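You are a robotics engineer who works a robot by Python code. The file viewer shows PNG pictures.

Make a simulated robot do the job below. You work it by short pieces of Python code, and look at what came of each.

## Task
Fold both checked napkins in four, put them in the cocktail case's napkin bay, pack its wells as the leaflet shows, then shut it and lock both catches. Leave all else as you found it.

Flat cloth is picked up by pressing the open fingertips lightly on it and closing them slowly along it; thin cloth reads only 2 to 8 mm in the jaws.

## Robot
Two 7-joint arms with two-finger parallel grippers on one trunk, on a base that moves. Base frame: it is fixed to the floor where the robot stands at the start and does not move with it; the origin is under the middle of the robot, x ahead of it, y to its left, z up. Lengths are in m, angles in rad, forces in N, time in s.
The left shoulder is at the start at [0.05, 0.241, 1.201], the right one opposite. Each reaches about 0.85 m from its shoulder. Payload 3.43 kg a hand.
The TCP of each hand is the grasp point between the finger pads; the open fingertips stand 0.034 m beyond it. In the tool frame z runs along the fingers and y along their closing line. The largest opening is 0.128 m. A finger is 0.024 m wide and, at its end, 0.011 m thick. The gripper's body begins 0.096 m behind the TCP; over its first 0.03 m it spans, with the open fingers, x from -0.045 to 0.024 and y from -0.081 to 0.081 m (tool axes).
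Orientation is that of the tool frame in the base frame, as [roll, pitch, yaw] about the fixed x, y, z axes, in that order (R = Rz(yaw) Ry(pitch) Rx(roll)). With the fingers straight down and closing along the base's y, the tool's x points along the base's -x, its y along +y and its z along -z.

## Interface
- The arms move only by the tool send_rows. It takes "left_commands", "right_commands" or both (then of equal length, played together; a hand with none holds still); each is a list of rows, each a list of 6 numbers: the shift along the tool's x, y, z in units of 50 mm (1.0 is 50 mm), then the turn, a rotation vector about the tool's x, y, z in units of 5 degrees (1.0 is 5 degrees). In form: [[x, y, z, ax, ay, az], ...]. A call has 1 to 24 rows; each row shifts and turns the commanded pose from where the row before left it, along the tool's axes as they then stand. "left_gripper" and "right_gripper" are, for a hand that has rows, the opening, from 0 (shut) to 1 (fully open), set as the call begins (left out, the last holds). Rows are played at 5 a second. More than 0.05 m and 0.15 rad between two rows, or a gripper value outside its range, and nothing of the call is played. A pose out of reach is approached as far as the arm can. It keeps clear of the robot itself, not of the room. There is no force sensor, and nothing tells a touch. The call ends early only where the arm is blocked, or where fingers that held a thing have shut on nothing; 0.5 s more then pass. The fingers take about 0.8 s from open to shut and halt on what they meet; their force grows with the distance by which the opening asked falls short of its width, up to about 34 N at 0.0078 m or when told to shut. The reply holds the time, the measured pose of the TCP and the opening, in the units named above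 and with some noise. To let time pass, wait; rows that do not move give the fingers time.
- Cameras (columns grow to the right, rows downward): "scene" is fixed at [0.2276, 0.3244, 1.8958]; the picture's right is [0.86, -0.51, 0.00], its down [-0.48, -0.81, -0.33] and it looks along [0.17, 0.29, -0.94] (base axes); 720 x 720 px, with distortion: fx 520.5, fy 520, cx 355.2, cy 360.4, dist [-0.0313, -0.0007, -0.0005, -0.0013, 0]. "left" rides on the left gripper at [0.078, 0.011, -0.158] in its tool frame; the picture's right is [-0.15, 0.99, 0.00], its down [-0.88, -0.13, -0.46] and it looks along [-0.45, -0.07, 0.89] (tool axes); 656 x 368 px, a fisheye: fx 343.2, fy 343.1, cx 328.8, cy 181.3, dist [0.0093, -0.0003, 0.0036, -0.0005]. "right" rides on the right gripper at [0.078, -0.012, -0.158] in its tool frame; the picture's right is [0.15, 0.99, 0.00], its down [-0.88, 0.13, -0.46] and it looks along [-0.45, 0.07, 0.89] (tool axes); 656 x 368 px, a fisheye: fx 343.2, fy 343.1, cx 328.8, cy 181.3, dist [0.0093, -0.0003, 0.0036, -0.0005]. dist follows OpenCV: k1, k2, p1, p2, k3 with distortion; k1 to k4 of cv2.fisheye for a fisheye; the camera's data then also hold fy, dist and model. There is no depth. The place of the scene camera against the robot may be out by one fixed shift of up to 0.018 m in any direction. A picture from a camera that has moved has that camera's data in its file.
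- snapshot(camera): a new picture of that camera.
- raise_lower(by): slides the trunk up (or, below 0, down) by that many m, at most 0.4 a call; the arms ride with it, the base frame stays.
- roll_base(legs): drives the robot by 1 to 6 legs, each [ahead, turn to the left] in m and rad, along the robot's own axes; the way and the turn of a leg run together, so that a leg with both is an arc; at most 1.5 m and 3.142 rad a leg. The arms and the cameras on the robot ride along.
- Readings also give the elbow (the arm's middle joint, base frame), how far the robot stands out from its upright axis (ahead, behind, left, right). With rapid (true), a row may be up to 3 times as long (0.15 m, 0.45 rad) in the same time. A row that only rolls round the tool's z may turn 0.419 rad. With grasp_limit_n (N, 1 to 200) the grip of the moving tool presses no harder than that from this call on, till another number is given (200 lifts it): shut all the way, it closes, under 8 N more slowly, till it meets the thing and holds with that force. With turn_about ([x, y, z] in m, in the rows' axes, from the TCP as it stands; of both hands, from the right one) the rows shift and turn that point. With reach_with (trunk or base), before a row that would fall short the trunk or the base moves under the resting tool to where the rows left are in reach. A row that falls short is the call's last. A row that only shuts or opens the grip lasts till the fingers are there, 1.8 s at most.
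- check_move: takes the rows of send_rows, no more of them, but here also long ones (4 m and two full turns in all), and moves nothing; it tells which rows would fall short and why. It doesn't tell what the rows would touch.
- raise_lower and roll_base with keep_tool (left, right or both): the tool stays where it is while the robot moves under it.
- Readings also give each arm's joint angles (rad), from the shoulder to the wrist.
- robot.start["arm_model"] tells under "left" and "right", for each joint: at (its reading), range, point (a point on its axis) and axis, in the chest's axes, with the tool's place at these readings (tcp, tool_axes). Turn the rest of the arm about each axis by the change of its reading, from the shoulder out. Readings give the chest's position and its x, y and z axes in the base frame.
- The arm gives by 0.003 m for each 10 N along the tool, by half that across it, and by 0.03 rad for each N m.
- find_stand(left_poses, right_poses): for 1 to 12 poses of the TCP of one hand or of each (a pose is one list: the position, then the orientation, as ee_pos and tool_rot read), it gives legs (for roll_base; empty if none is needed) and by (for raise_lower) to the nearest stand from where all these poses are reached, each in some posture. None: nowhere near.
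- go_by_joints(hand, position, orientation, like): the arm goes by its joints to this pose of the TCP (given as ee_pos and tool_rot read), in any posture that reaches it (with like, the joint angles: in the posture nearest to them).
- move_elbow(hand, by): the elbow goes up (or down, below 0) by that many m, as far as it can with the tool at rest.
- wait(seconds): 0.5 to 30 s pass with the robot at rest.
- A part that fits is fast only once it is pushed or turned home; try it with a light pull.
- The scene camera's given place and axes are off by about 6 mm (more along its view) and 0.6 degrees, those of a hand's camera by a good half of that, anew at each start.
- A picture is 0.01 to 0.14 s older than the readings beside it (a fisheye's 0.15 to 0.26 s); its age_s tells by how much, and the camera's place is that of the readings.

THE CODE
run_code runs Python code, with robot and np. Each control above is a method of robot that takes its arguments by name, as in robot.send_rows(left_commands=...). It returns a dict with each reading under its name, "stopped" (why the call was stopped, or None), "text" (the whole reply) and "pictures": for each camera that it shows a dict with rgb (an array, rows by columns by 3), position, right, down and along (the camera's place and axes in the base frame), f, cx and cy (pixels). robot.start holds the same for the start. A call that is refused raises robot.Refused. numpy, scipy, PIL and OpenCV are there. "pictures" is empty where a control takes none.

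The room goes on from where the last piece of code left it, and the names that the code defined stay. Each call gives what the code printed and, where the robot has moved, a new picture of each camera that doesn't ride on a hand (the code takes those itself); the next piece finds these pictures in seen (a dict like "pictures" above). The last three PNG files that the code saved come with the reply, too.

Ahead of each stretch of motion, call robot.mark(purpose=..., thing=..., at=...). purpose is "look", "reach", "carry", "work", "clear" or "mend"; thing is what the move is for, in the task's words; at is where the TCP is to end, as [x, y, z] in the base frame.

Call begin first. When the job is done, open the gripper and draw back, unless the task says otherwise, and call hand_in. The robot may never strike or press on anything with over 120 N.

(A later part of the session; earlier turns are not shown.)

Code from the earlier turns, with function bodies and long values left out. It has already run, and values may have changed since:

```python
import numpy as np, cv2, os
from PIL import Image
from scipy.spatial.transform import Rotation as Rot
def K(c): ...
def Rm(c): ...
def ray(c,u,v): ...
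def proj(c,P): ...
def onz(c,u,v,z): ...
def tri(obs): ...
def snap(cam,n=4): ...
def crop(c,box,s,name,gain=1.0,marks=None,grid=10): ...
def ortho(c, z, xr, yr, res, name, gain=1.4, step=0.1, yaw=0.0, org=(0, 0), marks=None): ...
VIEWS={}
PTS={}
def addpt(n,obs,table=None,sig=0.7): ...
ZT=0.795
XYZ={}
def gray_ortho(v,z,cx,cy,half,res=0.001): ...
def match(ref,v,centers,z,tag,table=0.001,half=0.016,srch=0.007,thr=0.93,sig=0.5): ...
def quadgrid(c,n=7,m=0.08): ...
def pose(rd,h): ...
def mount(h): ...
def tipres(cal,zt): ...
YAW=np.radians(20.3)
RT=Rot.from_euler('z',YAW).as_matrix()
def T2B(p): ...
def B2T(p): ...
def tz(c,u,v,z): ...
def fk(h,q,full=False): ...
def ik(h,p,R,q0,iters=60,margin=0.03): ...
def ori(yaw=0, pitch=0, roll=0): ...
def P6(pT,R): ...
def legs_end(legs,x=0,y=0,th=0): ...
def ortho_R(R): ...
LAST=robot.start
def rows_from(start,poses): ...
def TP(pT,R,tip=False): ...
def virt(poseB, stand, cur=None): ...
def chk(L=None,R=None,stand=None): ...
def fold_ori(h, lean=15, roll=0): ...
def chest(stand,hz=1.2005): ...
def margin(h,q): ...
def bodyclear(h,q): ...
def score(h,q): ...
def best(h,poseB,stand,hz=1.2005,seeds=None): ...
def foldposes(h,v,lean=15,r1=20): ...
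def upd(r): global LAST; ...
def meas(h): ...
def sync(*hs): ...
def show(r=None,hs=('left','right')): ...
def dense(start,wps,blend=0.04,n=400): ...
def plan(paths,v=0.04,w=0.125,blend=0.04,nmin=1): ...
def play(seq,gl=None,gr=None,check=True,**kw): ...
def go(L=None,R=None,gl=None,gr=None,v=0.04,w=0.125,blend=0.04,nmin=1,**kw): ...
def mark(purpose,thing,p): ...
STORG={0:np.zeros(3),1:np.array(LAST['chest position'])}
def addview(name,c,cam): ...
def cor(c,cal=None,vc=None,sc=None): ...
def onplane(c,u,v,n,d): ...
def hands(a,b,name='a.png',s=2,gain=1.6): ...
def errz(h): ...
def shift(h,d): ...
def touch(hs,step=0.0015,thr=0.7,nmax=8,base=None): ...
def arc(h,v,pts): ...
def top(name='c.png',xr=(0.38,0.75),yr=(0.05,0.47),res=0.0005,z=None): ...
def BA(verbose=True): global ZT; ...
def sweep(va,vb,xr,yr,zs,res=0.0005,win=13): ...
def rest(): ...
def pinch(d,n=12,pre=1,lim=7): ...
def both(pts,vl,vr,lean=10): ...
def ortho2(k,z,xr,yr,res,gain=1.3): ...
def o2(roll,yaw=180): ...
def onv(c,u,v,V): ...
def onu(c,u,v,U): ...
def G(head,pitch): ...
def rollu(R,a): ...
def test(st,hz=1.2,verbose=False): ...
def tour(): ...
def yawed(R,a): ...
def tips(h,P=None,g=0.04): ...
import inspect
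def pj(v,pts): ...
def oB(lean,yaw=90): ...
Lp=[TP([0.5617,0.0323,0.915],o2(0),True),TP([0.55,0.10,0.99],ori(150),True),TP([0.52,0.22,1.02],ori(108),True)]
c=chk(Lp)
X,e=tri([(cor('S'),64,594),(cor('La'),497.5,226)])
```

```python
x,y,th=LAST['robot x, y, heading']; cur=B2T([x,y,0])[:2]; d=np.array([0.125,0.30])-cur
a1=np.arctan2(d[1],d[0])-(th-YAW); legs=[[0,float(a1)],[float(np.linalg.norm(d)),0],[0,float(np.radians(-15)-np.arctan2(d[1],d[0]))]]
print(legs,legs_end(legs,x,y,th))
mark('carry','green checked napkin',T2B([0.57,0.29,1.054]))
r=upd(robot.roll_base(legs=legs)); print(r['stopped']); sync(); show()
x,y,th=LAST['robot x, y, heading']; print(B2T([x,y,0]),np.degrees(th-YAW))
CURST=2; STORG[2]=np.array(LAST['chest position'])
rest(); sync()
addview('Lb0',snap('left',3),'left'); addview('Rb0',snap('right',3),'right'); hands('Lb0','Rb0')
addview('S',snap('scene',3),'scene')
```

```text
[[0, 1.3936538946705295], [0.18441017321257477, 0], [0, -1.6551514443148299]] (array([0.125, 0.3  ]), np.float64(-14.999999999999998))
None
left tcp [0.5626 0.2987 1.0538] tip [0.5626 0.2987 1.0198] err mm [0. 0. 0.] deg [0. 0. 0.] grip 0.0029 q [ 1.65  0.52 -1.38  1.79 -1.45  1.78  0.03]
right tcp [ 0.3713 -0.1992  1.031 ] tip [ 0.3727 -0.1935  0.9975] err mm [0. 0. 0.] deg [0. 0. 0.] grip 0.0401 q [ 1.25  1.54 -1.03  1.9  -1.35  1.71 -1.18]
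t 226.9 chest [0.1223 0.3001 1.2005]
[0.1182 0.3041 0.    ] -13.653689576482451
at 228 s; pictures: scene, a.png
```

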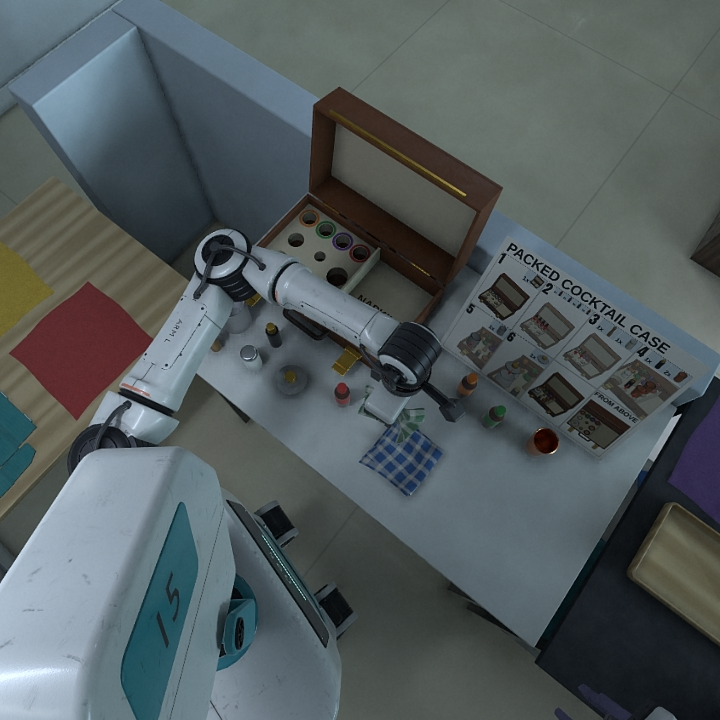

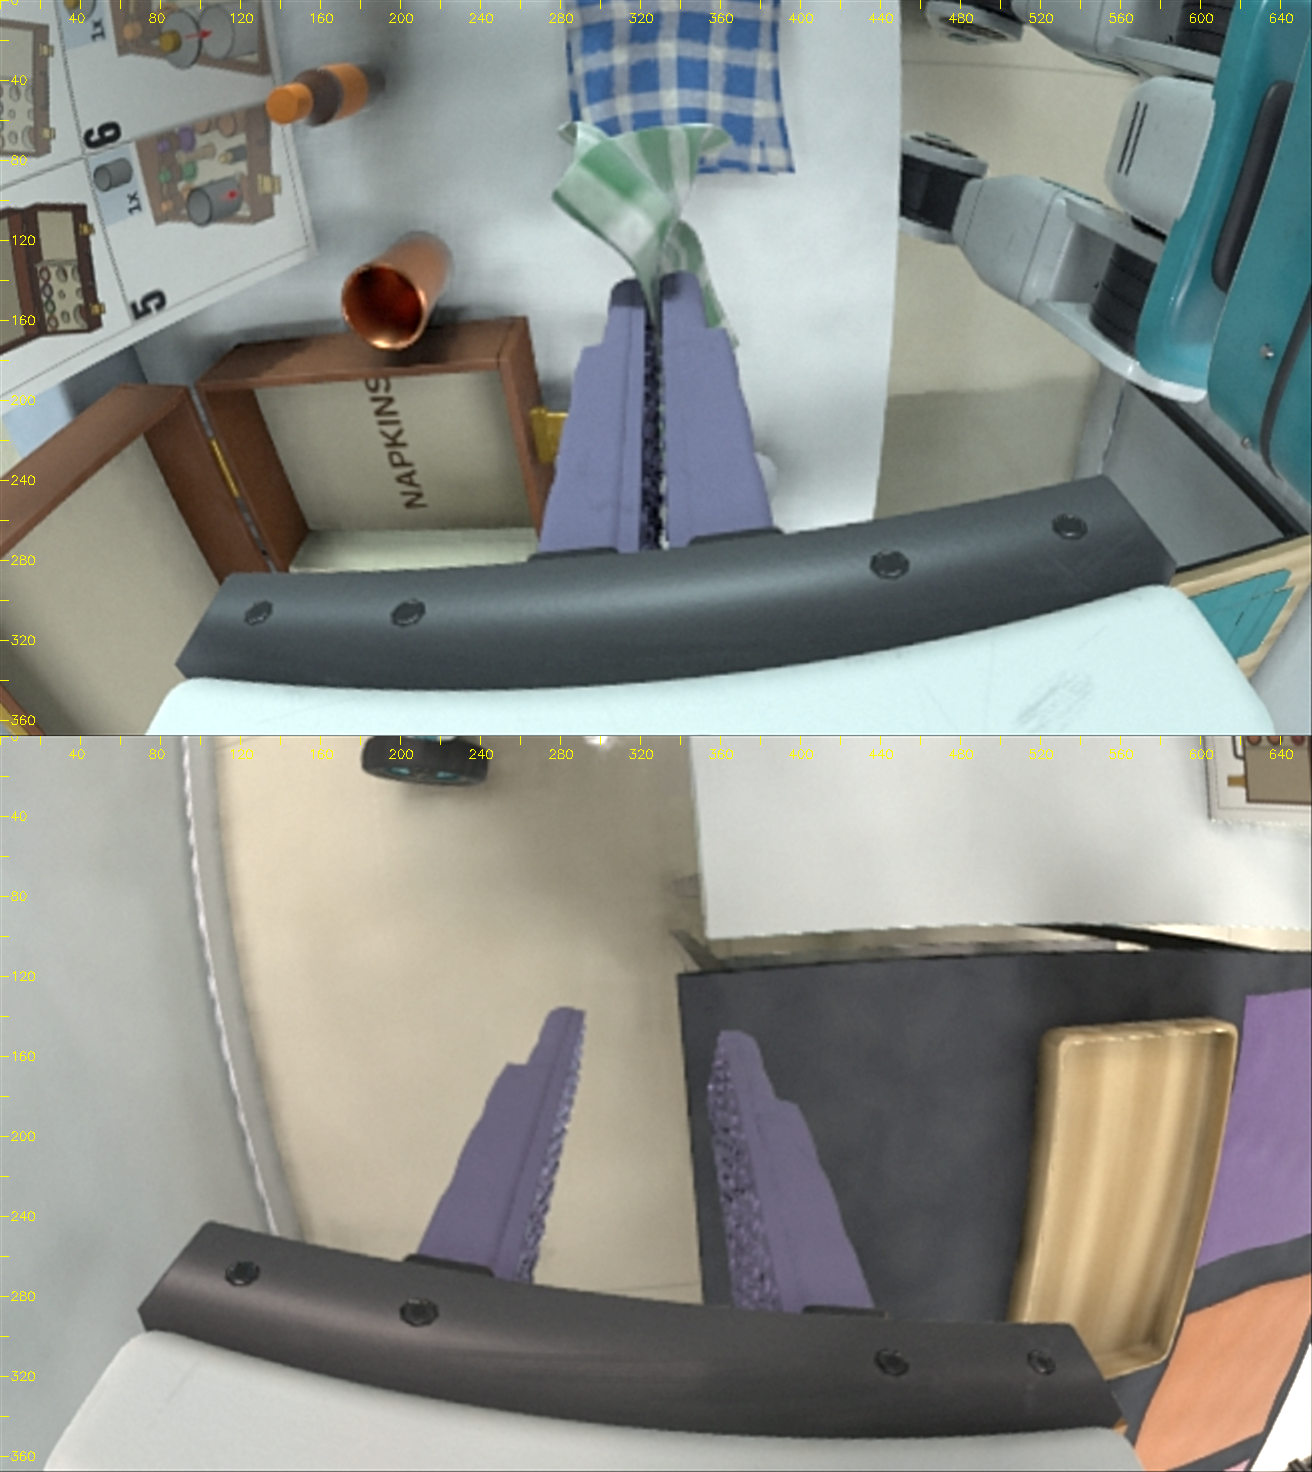

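```python
path=[TP([0.68,0.44,1.0],oB(10),True),TP([0.775,0.4805,0.972],oB(18),True)]
lay=[TP([0.85,0.4805,0.925],oB(20),True),TP([0.868,0.4805,0.90],oB(20),True),TP([0.855,0.4805,0.885],oB(20),True),TP([0.765,0.4805,0.82],oB(12),True)]
c=chk(path+lay); print(c['text'][:600])
mark('carry','green checked napkin',lay[-1])
go(L=path,v=0.025,w=0.10,blend=0.04)
show(hs=['left']); rest()
addview('Lb1',snap('left',3),'left'); crop(VIEWS['Lb1'],(0,0,656,368),2,'a.png',1.5,grid=20)
addview('S',snap('scene',3),'scene'); crop(VIEWS['S'],(280,200,500,420),5,'c.png',1.6)
```

```text
every row is in reach
left tcp [0.7647 0.4812 1.004 ] tip [0.7754 0.4813 0.9717] err mm [ 0.2  0.7 -0.3] deg [ 0.3 -0.2  0. ] grip 0.0029 q [ 1.52  0.9  -1.42  1.54 -1.85  1.48 -0.7 ]
t 230.8 chest [0.1222 0.3    1.2005]
at 232 s; pictures: scene, a.png, c.png
```

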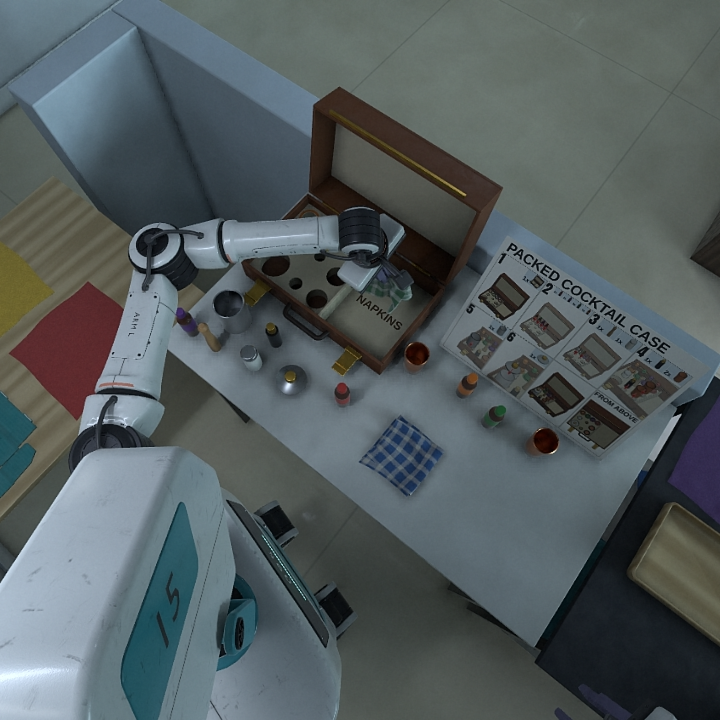

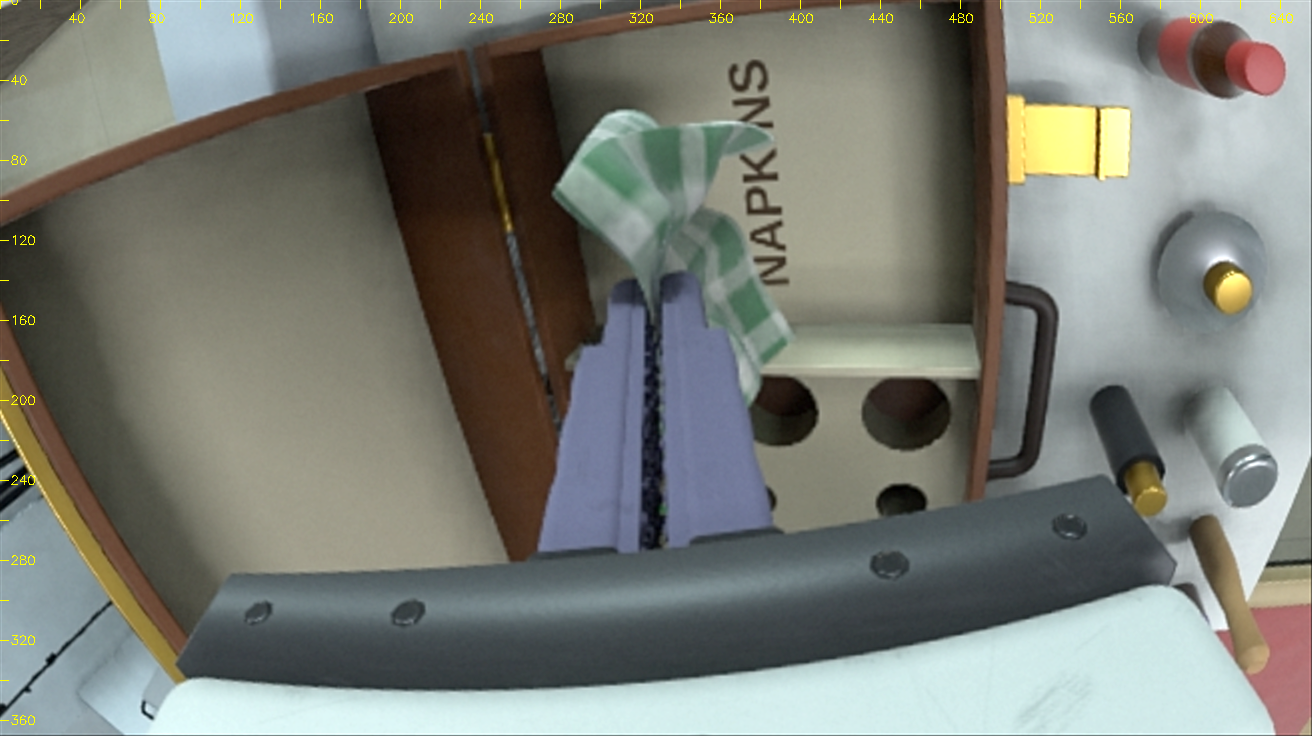

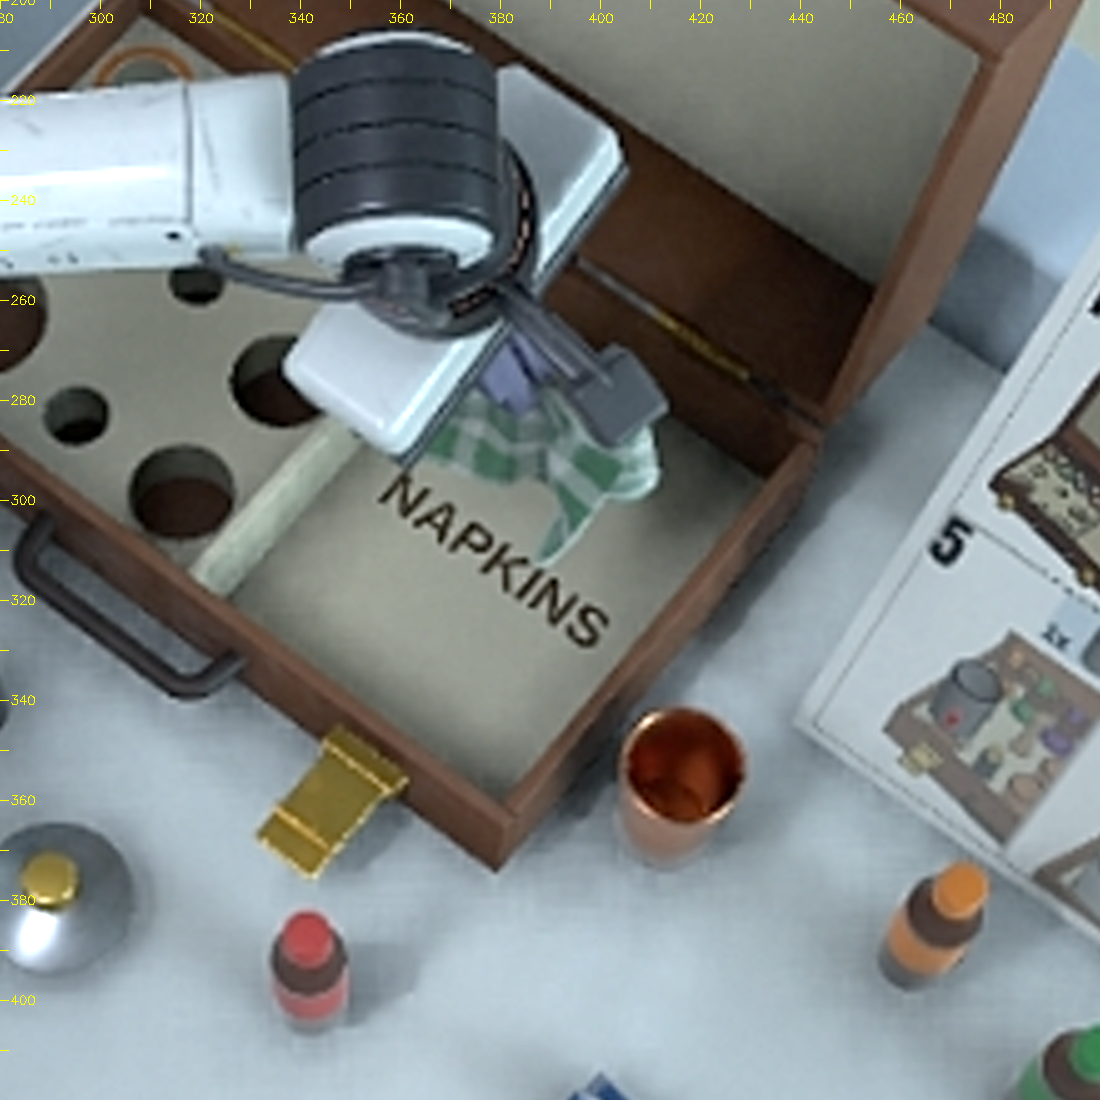

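```python
xr=(0.64,0.92); yr=(0.37,0.63)
Image.fromarray(np.vstack([np.hstack([ortho2(k,z,xr,yr,0.0005,1.5) for k in('S0','Lb0','Lb1')]) for z in(0.806,0.857)])).save('a.png')
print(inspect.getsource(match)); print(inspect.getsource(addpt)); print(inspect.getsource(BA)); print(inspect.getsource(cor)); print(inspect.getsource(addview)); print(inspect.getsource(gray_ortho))
print({k:(np.round(B2T(XYZ[k]),4).tolist(),list(PTS[k].keys()) if isinstance(PTS[k],dict) else len(PTS[k])) for k in list(XYZ)[:200] if not k[0:2] in('gb','gg')})
```

```text
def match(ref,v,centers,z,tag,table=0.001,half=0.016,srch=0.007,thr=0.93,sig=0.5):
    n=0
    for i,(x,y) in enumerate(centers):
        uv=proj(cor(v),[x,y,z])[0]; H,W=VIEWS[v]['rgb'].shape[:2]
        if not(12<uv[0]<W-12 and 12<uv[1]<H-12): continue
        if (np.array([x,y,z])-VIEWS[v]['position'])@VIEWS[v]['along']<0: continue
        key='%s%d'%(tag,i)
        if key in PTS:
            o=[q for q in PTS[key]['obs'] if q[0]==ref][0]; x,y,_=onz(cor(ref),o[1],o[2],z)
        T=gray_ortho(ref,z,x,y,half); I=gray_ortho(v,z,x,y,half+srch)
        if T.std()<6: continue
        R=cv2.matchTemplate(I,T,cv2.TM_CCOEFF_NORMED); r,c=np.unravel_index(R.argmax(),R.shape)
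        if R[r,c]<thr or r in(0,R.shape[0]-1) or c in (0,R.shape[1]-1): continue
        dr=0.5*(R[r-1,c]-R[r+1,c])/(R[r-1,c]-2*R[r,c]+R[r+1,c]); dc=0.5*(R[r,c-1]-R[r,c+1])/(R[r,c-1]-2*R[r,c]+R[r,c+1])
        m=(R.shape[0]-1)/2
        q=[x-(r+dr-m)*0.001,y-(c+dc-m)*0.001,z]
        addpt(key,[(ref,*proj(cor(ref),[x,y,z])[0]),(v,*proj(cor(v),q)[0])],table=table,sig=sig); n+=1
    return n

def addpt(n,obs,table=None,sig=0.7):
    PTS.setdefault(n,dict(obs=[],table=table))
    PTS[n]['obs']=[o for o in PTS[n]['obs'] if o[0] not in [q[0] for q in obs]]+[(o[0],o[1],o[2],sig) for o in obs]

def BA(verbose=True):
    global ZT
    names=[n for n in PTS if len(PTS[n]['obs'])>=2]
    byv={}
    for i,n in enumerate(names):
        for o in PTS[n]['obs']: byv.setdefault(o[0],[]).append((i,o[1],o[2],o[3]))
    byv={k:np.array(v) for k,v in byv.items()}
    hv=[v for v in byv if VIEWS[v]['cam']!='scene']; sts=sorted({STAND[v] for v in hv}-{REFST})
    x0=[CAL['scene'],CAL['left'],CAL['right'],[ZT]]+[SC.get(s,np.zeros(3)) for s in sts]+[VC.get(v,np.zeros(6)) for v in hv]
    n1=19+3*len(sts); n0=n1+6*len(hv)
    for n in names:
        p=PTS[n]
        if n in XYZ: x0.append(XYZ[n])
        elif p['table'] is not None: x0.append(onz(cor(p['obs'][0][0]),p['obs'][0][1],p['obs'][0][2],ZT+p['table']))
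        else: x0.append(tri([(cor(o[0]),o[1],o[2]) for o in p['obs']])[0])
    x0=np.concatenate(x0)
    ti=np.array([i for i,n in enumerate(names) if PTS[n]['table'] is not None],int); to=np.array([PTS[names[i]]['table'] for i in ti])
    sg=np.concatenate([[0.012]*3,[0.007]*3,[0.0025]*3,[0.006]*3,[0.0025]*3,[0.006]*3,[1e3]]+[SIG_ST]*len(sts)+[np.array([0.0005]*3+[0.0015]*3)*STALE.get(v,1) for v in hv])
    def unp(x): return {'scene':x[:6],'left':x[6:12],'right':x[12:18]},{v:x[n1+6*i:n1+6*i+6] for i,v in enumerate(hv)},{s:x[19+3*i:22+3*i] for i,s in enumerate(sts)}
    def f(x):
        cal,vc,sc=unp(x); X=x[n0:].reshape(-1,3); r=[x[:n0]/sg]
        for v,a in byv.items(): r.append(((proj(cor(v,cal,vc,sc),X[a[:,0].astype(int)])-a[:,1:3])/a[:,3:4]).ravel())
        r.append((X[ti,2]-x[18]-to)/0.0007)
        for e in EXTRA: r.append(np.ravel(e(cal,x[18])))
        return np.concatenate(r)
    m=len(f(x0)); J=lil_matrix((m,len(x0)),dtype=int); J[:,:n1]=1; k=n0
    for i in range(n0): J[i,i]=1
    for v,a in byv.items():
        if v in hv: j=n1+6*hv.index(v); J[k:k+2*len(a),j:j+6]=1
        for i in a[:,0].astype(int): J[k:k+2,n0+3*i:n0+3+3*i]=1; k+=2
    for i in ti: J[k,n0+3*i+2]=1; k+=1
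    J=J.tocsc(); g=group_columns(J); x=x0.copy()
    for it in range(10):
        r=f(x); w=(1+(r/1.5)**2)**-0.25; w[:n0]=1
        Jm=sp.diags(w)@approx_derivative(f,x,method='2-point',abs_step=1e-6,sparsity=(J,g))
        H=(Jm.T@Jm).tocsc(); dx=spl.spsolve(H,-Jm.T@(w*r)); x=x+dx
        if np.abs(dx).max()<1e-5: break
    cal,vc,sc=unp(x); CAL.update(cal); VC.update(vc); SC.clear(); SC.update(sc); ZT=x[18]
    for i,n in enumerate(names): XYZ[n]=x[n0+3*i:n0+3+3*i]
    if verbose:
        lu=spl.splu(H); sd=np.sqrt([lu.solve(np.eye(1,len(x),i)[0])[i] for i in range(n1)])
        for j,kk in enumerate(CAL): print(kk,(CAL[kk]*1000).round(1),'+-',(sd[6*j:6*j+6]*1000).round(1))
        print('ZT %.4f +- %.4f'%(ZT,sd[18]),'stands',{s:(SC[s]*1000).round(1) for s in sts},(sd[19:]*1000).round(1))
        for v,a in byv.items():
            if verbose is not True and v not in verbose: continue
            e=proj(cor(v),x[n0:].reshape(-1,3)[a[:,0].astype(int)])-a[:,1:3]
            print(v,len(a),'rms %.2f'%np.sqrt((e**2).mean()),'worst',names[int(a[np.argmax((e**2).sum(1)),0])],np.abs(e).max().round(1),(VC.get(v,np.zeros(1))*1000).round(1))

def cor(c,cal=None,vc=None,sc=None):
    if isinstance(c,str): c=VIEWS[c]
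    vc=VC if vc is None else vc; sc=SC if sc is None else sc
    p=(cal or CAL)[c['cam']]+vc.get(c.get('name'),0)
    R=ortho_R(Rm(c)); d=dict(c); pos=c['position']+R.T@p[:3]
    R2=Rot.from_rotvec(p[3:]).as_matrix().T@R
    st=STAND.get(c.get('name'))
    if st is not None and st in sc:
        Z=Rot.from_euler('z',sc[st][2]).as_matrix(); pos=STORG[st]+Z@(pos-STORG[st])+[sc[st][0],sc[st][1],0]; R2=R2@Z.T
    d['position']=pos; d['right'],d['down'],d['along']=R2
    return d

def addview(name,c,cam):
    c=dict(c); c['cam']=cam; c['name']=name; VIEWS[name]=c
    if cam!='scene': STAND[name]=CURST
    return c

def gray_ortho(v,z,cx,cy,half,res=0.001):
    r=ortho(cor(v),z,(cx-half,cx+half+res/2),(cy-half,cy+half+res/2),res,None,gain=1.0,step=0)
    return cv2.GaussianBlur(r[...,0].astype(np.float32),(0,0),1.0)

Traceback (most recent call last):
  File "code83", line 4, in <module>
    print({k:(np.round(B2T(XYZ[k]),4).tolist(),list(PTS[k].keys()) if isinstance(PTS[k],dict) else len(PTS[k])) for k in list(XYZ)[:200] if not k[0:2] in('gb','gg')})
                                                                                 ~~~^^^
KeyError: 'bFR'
at 232 s; pictures: a.png
```

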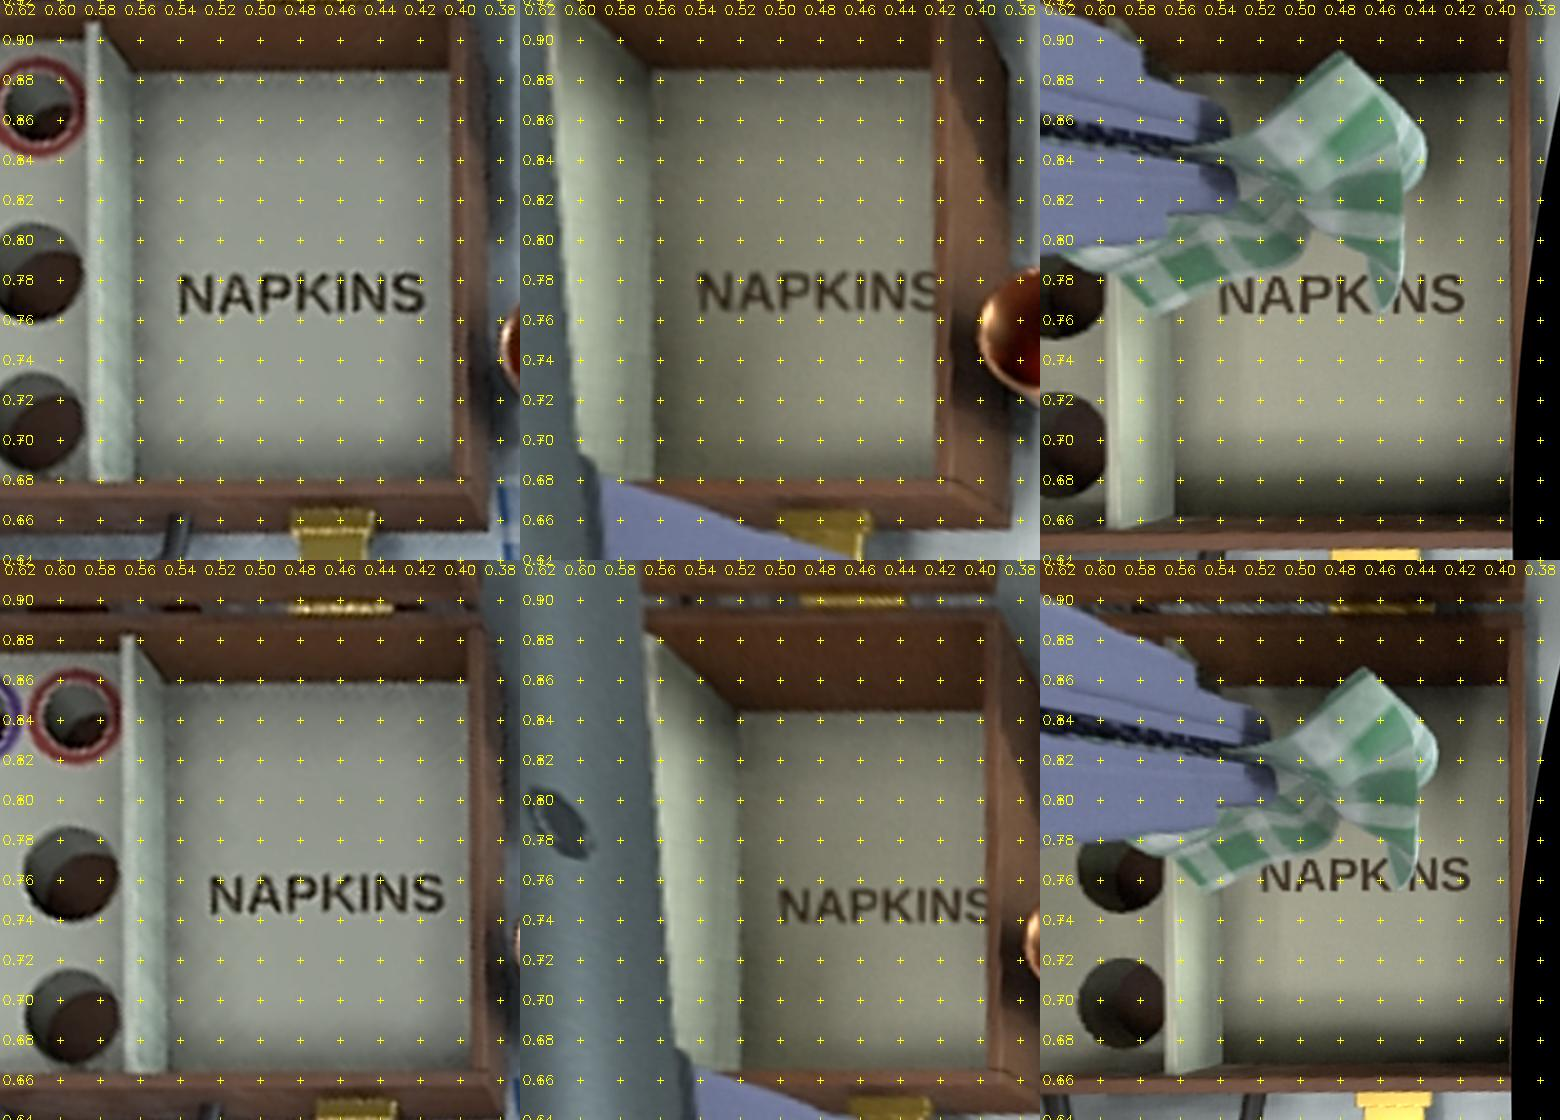

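```python
show(hs=['left'])
VB=0.479
lay=[TP([0.815,VB,0.925],oB(20),True),TP([0.872,VB,0.903],oB(20),True)]
lay2=[TP([0.862,VB,0.889],oB(20),True),TP([0.812,VB,0.860],oB(17),True)]
c=chk(lay+lay2); print(c['text'][:200])
mark('carry','green checked napkin',TP([0.762,VB,0.82],oB(12),True))
go(L=lay+lay2,v=0.014,w=0.08,blend=0.006)
show(hs=['left']); rest()
addview('La',snap('left',3),'left'); crop(VIEWS['La'],(100,0,560,300),3,'a.png',1.6,grid=20)
addview('S',snap('scene',3),'scene'); crop(VIEWS['S'],(300,220,460,380),6,'c.png',1.7)
```

```text
left tcp [0.7643 0.481  1.0041] tip [0.775  0.4811 0.9718] err mm [-0.1  0.5 -0.2] deg [ 0.2 -0.2  0.1] grip 0.0029 q [ 1.52  0.9  -1.42  1.54 -1.85  1.48 -0.7 ]
t 231.7 chest [0.1222 0.2999 1.2005]
every row is in reach
left tcp [0.8018 0.4798 0.8924] tip [0.8119 0.4798 0.8599] err mm [-0.3  0.8 -0.1] deg [-0.1 -0.3  0.2] grip 0.0029 q [ 1.37  0.78 -1.51  1.29 -1.9   1.24 -0.78]
t 235.4 chest [0.1222 0.2999 1.1994]
at 236 s; pictures: scene, a.png, c.png
```

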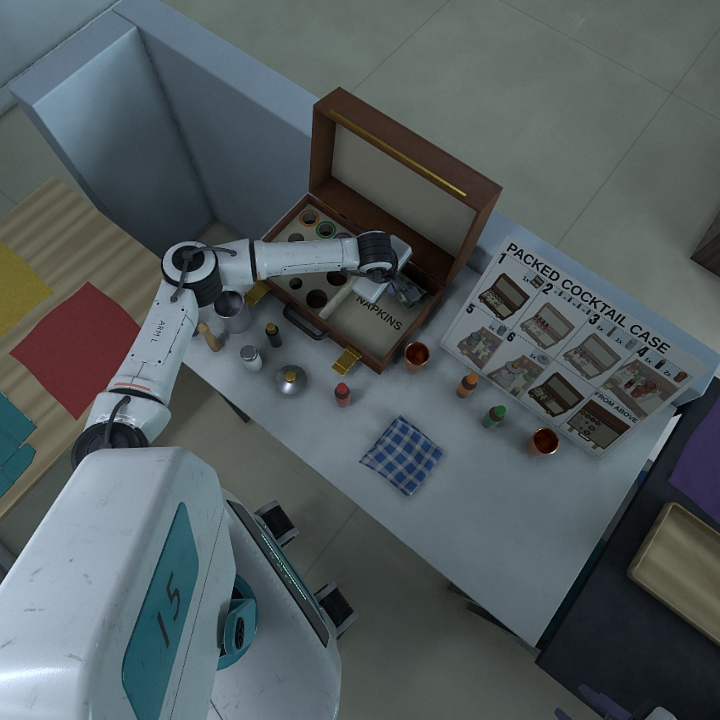

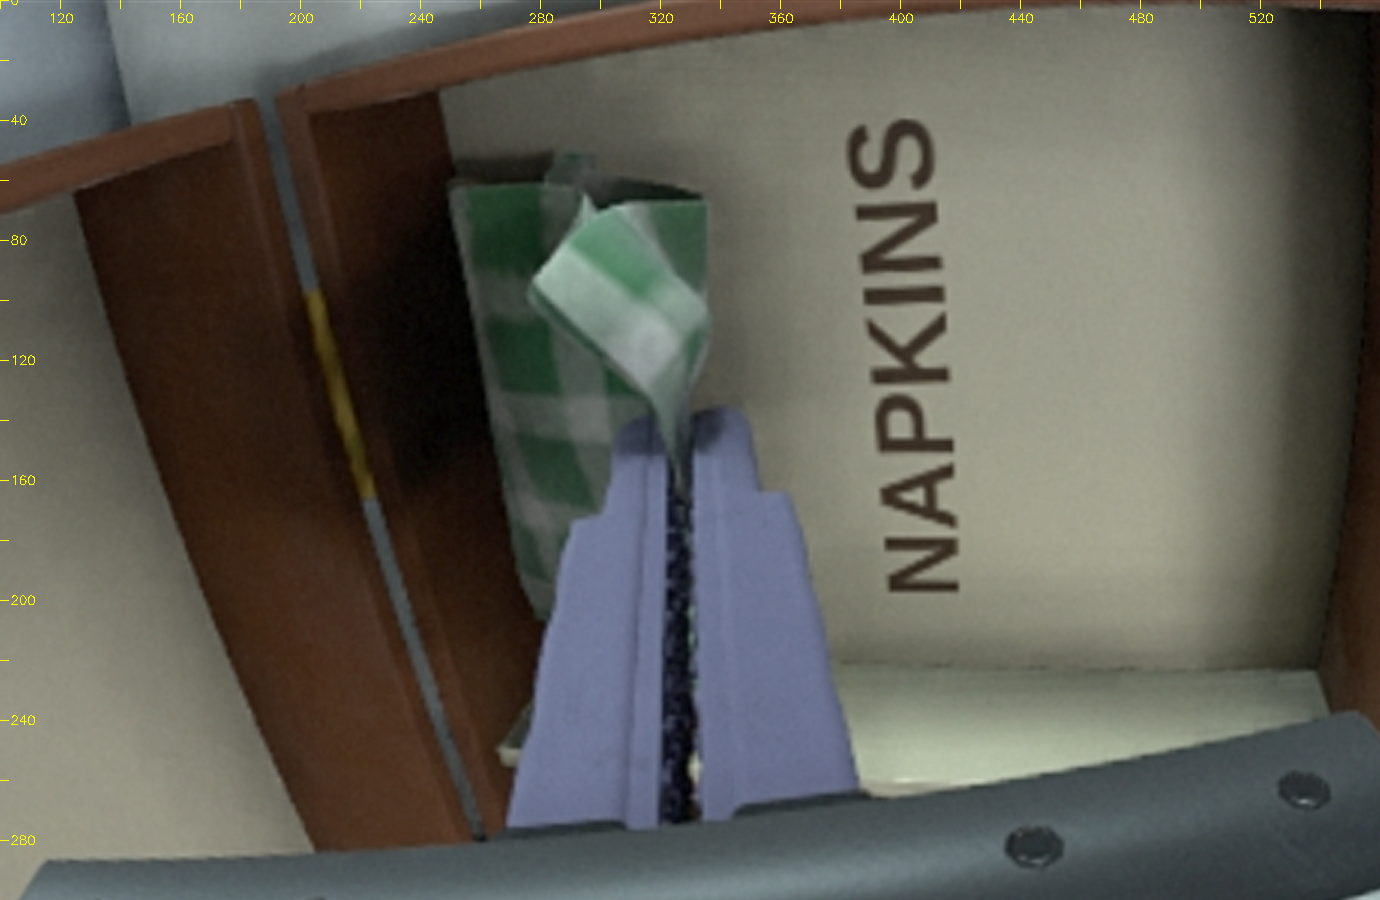

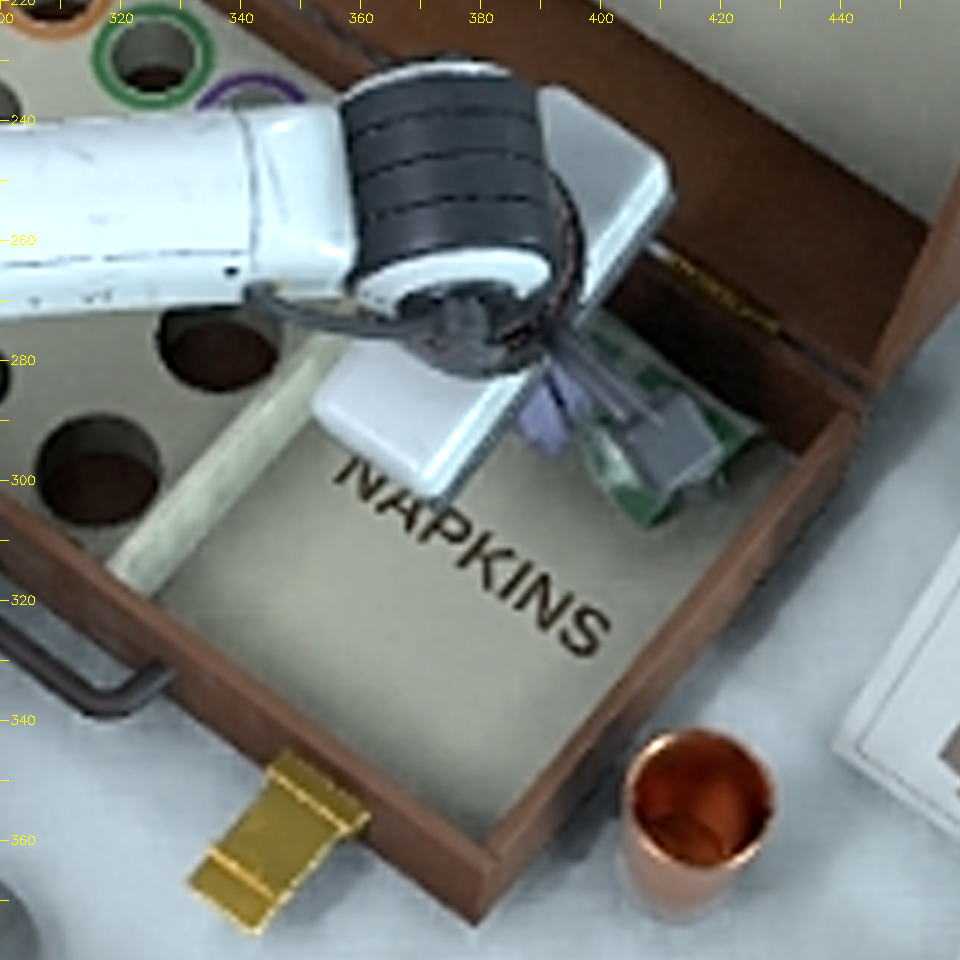

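```python
lay=[TP([0.775,VB,0.838],oB(14),True),TP([0.755,VB,0.8195],oB(12),True)]
go(L=lay,v=0.012,w=0.08,blend=0.008)
show(hs=['left']); rest()
addview('La',snap('left',3),'left'); crop(VIEWS['La'],(100,0,560,300),3,'a.png',1.6,grid=20)
```

```text
left tcp [0.7486 0.479  0.8527] tip [0.7558 0.4792 0.8195] err mm [ 0.7  0.  -0.1] deg [ 0.2 -0.2  0.2] grip 0.0029 q [ 1.3   0.84 -1.53  1.43 -1.9   1.25 -0.69]
t 238.1 chest [0.1223 0.2999 1.1994]
at 239 s; pictures: scene, a.png
```

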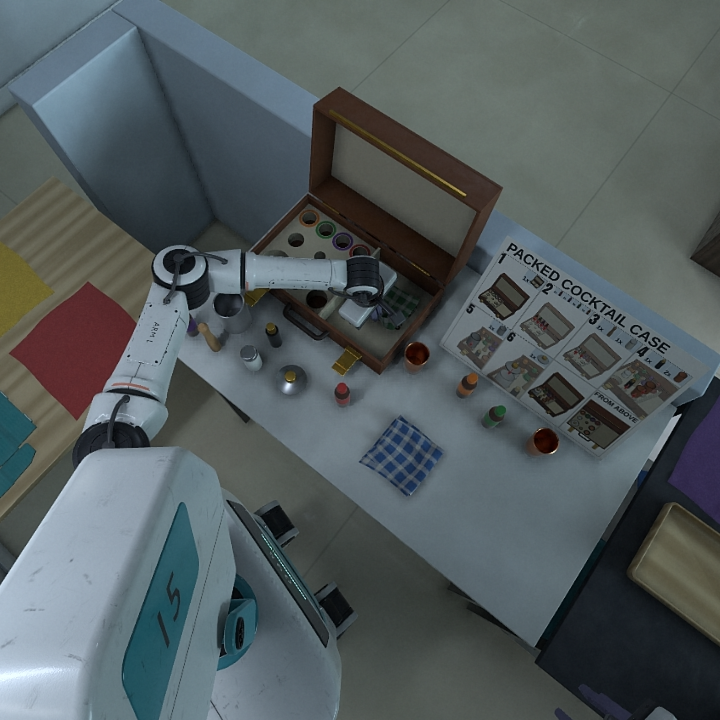

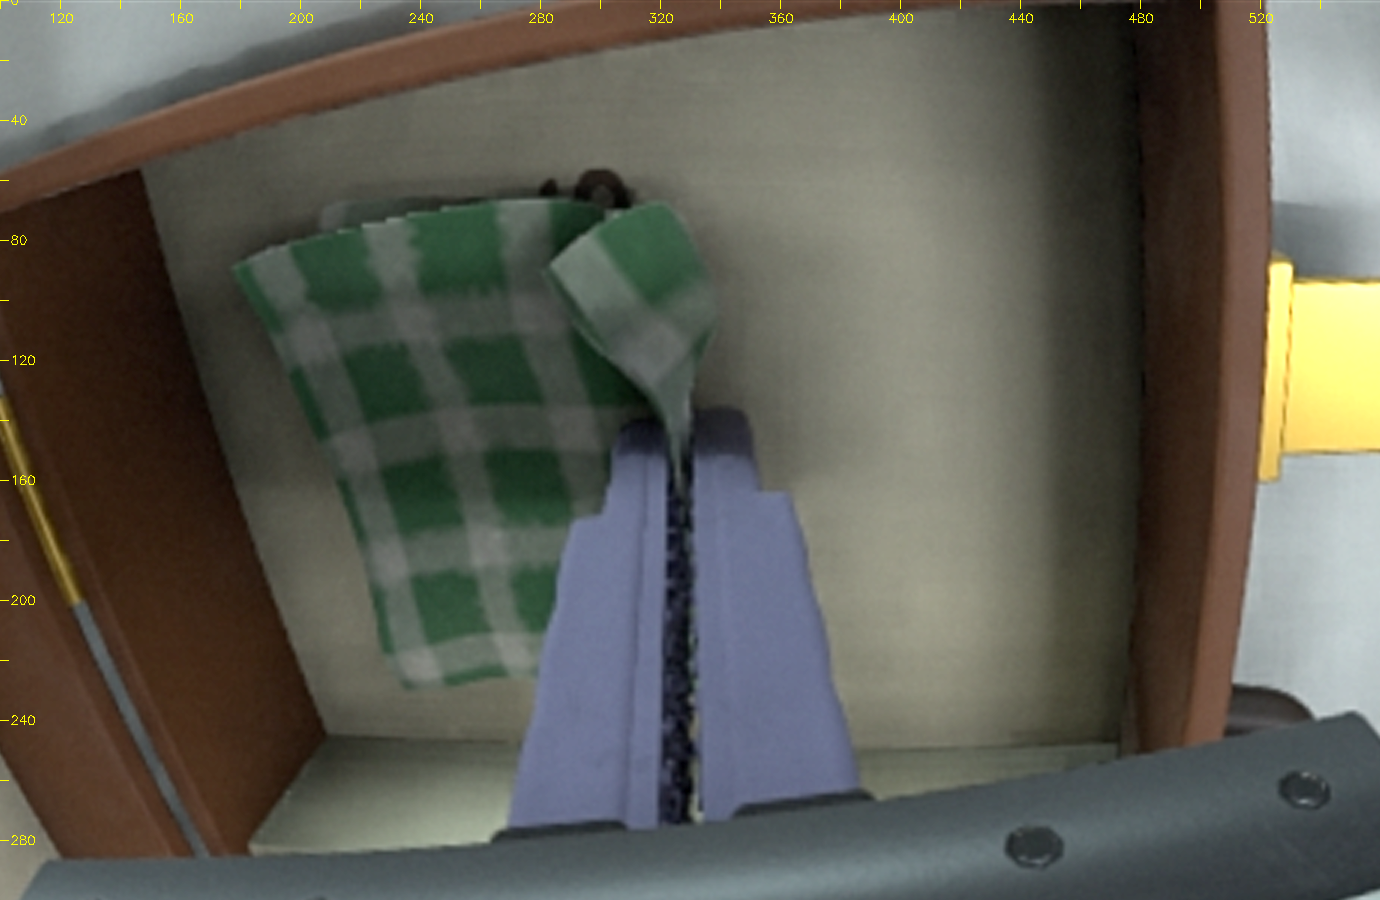

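```python
mark('clear','green checked napkin',TP([0.715,VB,0.93],oB(6),True))
seq={'left':[shift('left',[-0.004*(i+1),0,0]) for i in range(4)]}
play(seq,gl=0.032,check=False)
go(L=[TP([0.714,VB,0.8195],oB(6),True),TP([0.716,VB,0.87],oB(6),True),TP([0.72,VB-0.01,0.93],oB(6),True)],v=0.012,w=0.08,blend=0.006)
show(hs=['left']); rest()
addview('La',snap('left',3),'left'); crop(VIEWS['La'],(0,0,656,368),2,'a.png',1.6,grid=20)
addview('S',snap('scene',3),'scene')
Image.fromarray(np.hstack([ortho2(k,0.81,(0.64,0.92),(0.37,0.60),0.0004,1.8) for k in('S','La')])).save('c.png')
```

```text
left tcp [0.7166 0.469  0.9636] tip [0.7202 0.4691 0.9298] err mm [ 0.2  0.  -0.2] deg [ 0.1  0.  -0.2] grip 0.0319 q [ 1.48  0.87 -1.44  1.53 -1.72  1.57 -0.68]
t 242.8 chest [0.1223 0.2999 1.1994]
at 243 s; pictures: scene, a.png, c.png
```

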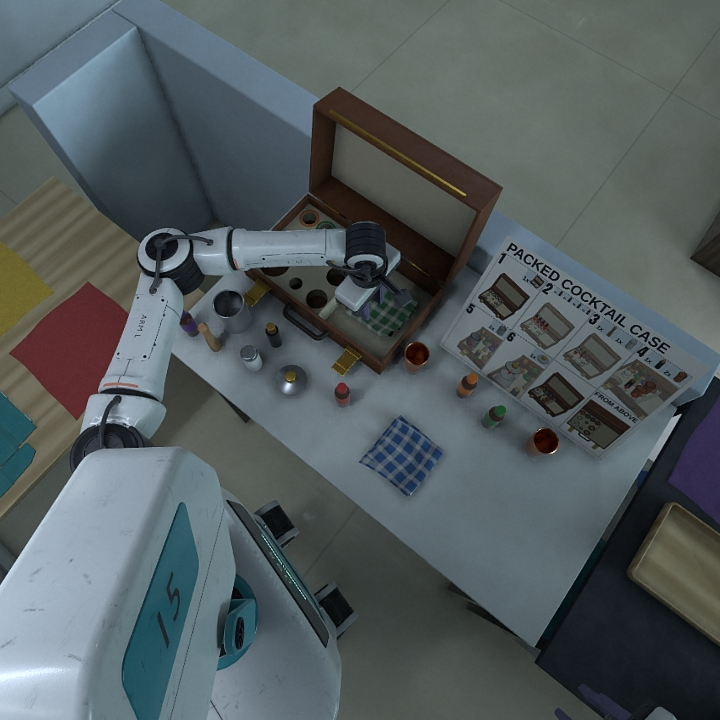

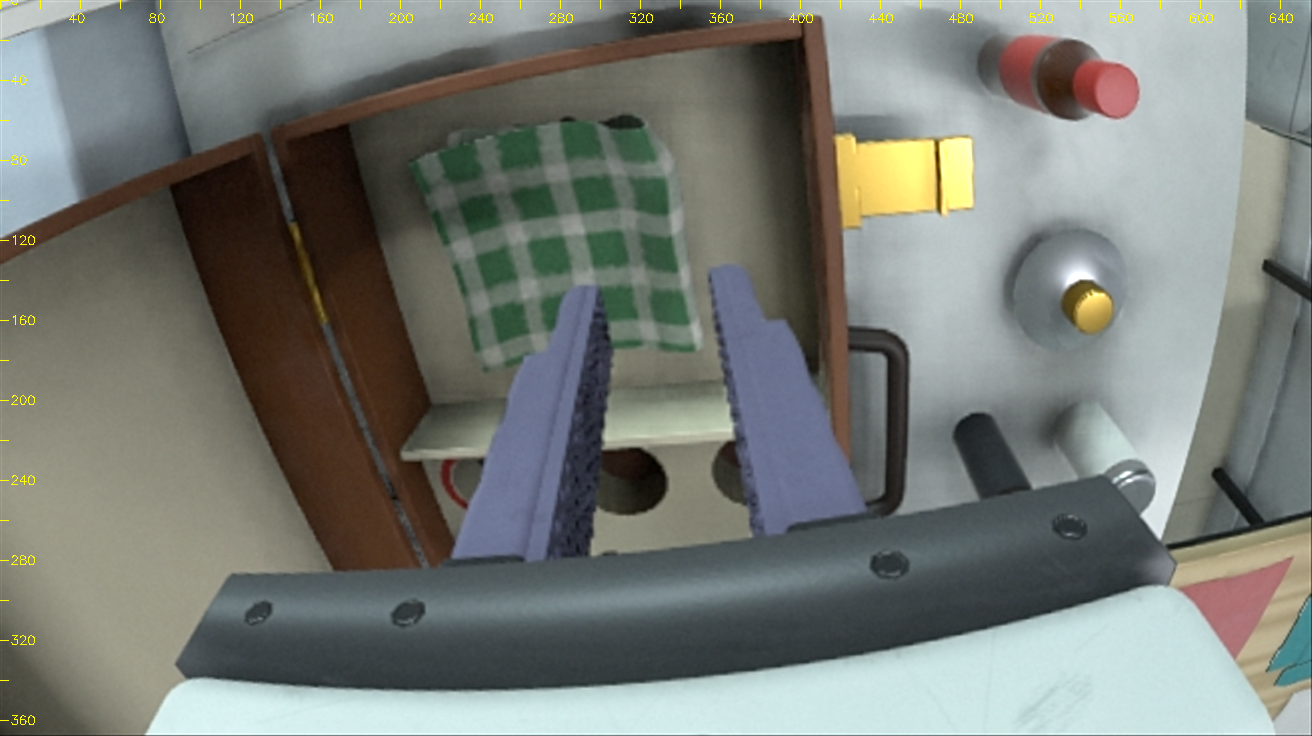

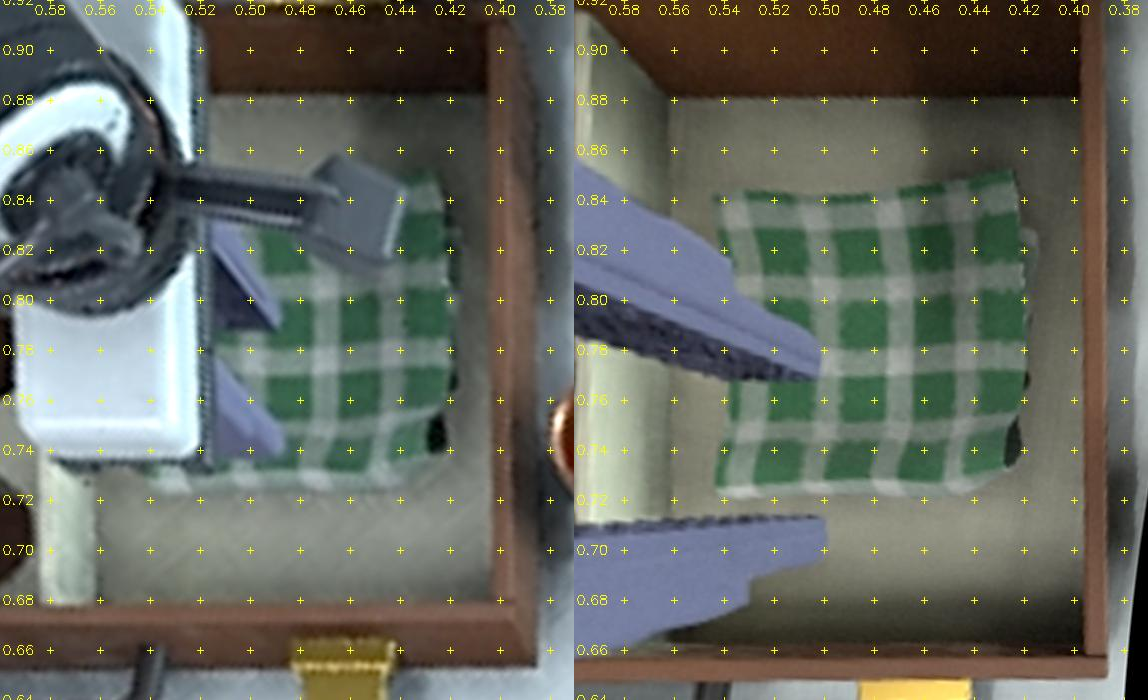

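```python
Lp=[TP([0.62,0.31,0.945],ori(140),True),TP([0.548,0.205,0.875],o2(0),True)]
c=chk(Lp+[TP([0.548,0.205,0.802],o2(0),True),TP([0.548,0.235,0.802],o2(0),True)]); print(c['text'][:400])
mark('reach','blue checked napkin',TP([0.548,0.205,0.802],o2(0),True))
go(L=Lp,gl=0.06,v=0.03,w=0.125,blend=0.05)
show(hs=['left']); rest()
addview('Lb2',snap('left',4),'left'); crop(VIEWS['Lb2'],(0,0,656,368),2,'a.png',1.5,grid=20)
addview('S',snap('scene',3),'scene')
Image.fromarray(np.hstack([ortho2(k,ZT+0.006,(0.46,0.64),(0.15,0.33),0.00025,1.5) for k in('Lb1' if False else 'S','Lb2')])).save('c.png')
ortho(cor('S'),0.812,(0.64,0.92),(0.37,0.60),0.0004,'b.png',yaw=YAW,step=0.02,gain=1.9)
```

```text
every row is in reach
left tcp [0.5481 0.2055 0.9088] tip [0.5481 0.2054 0.8748] err mm [ 0.1  0.5 -0.2] deg [-0.1  0.1  0.1] grip 0.06 q [ 1.36  0.25 -1.49  1.6  -1.77  1.6   1.58]
t 246.7 chest [0.1223 0.2999 1.2006]
at 247 s; pictures: scene, a.png, c.png, b.png
```

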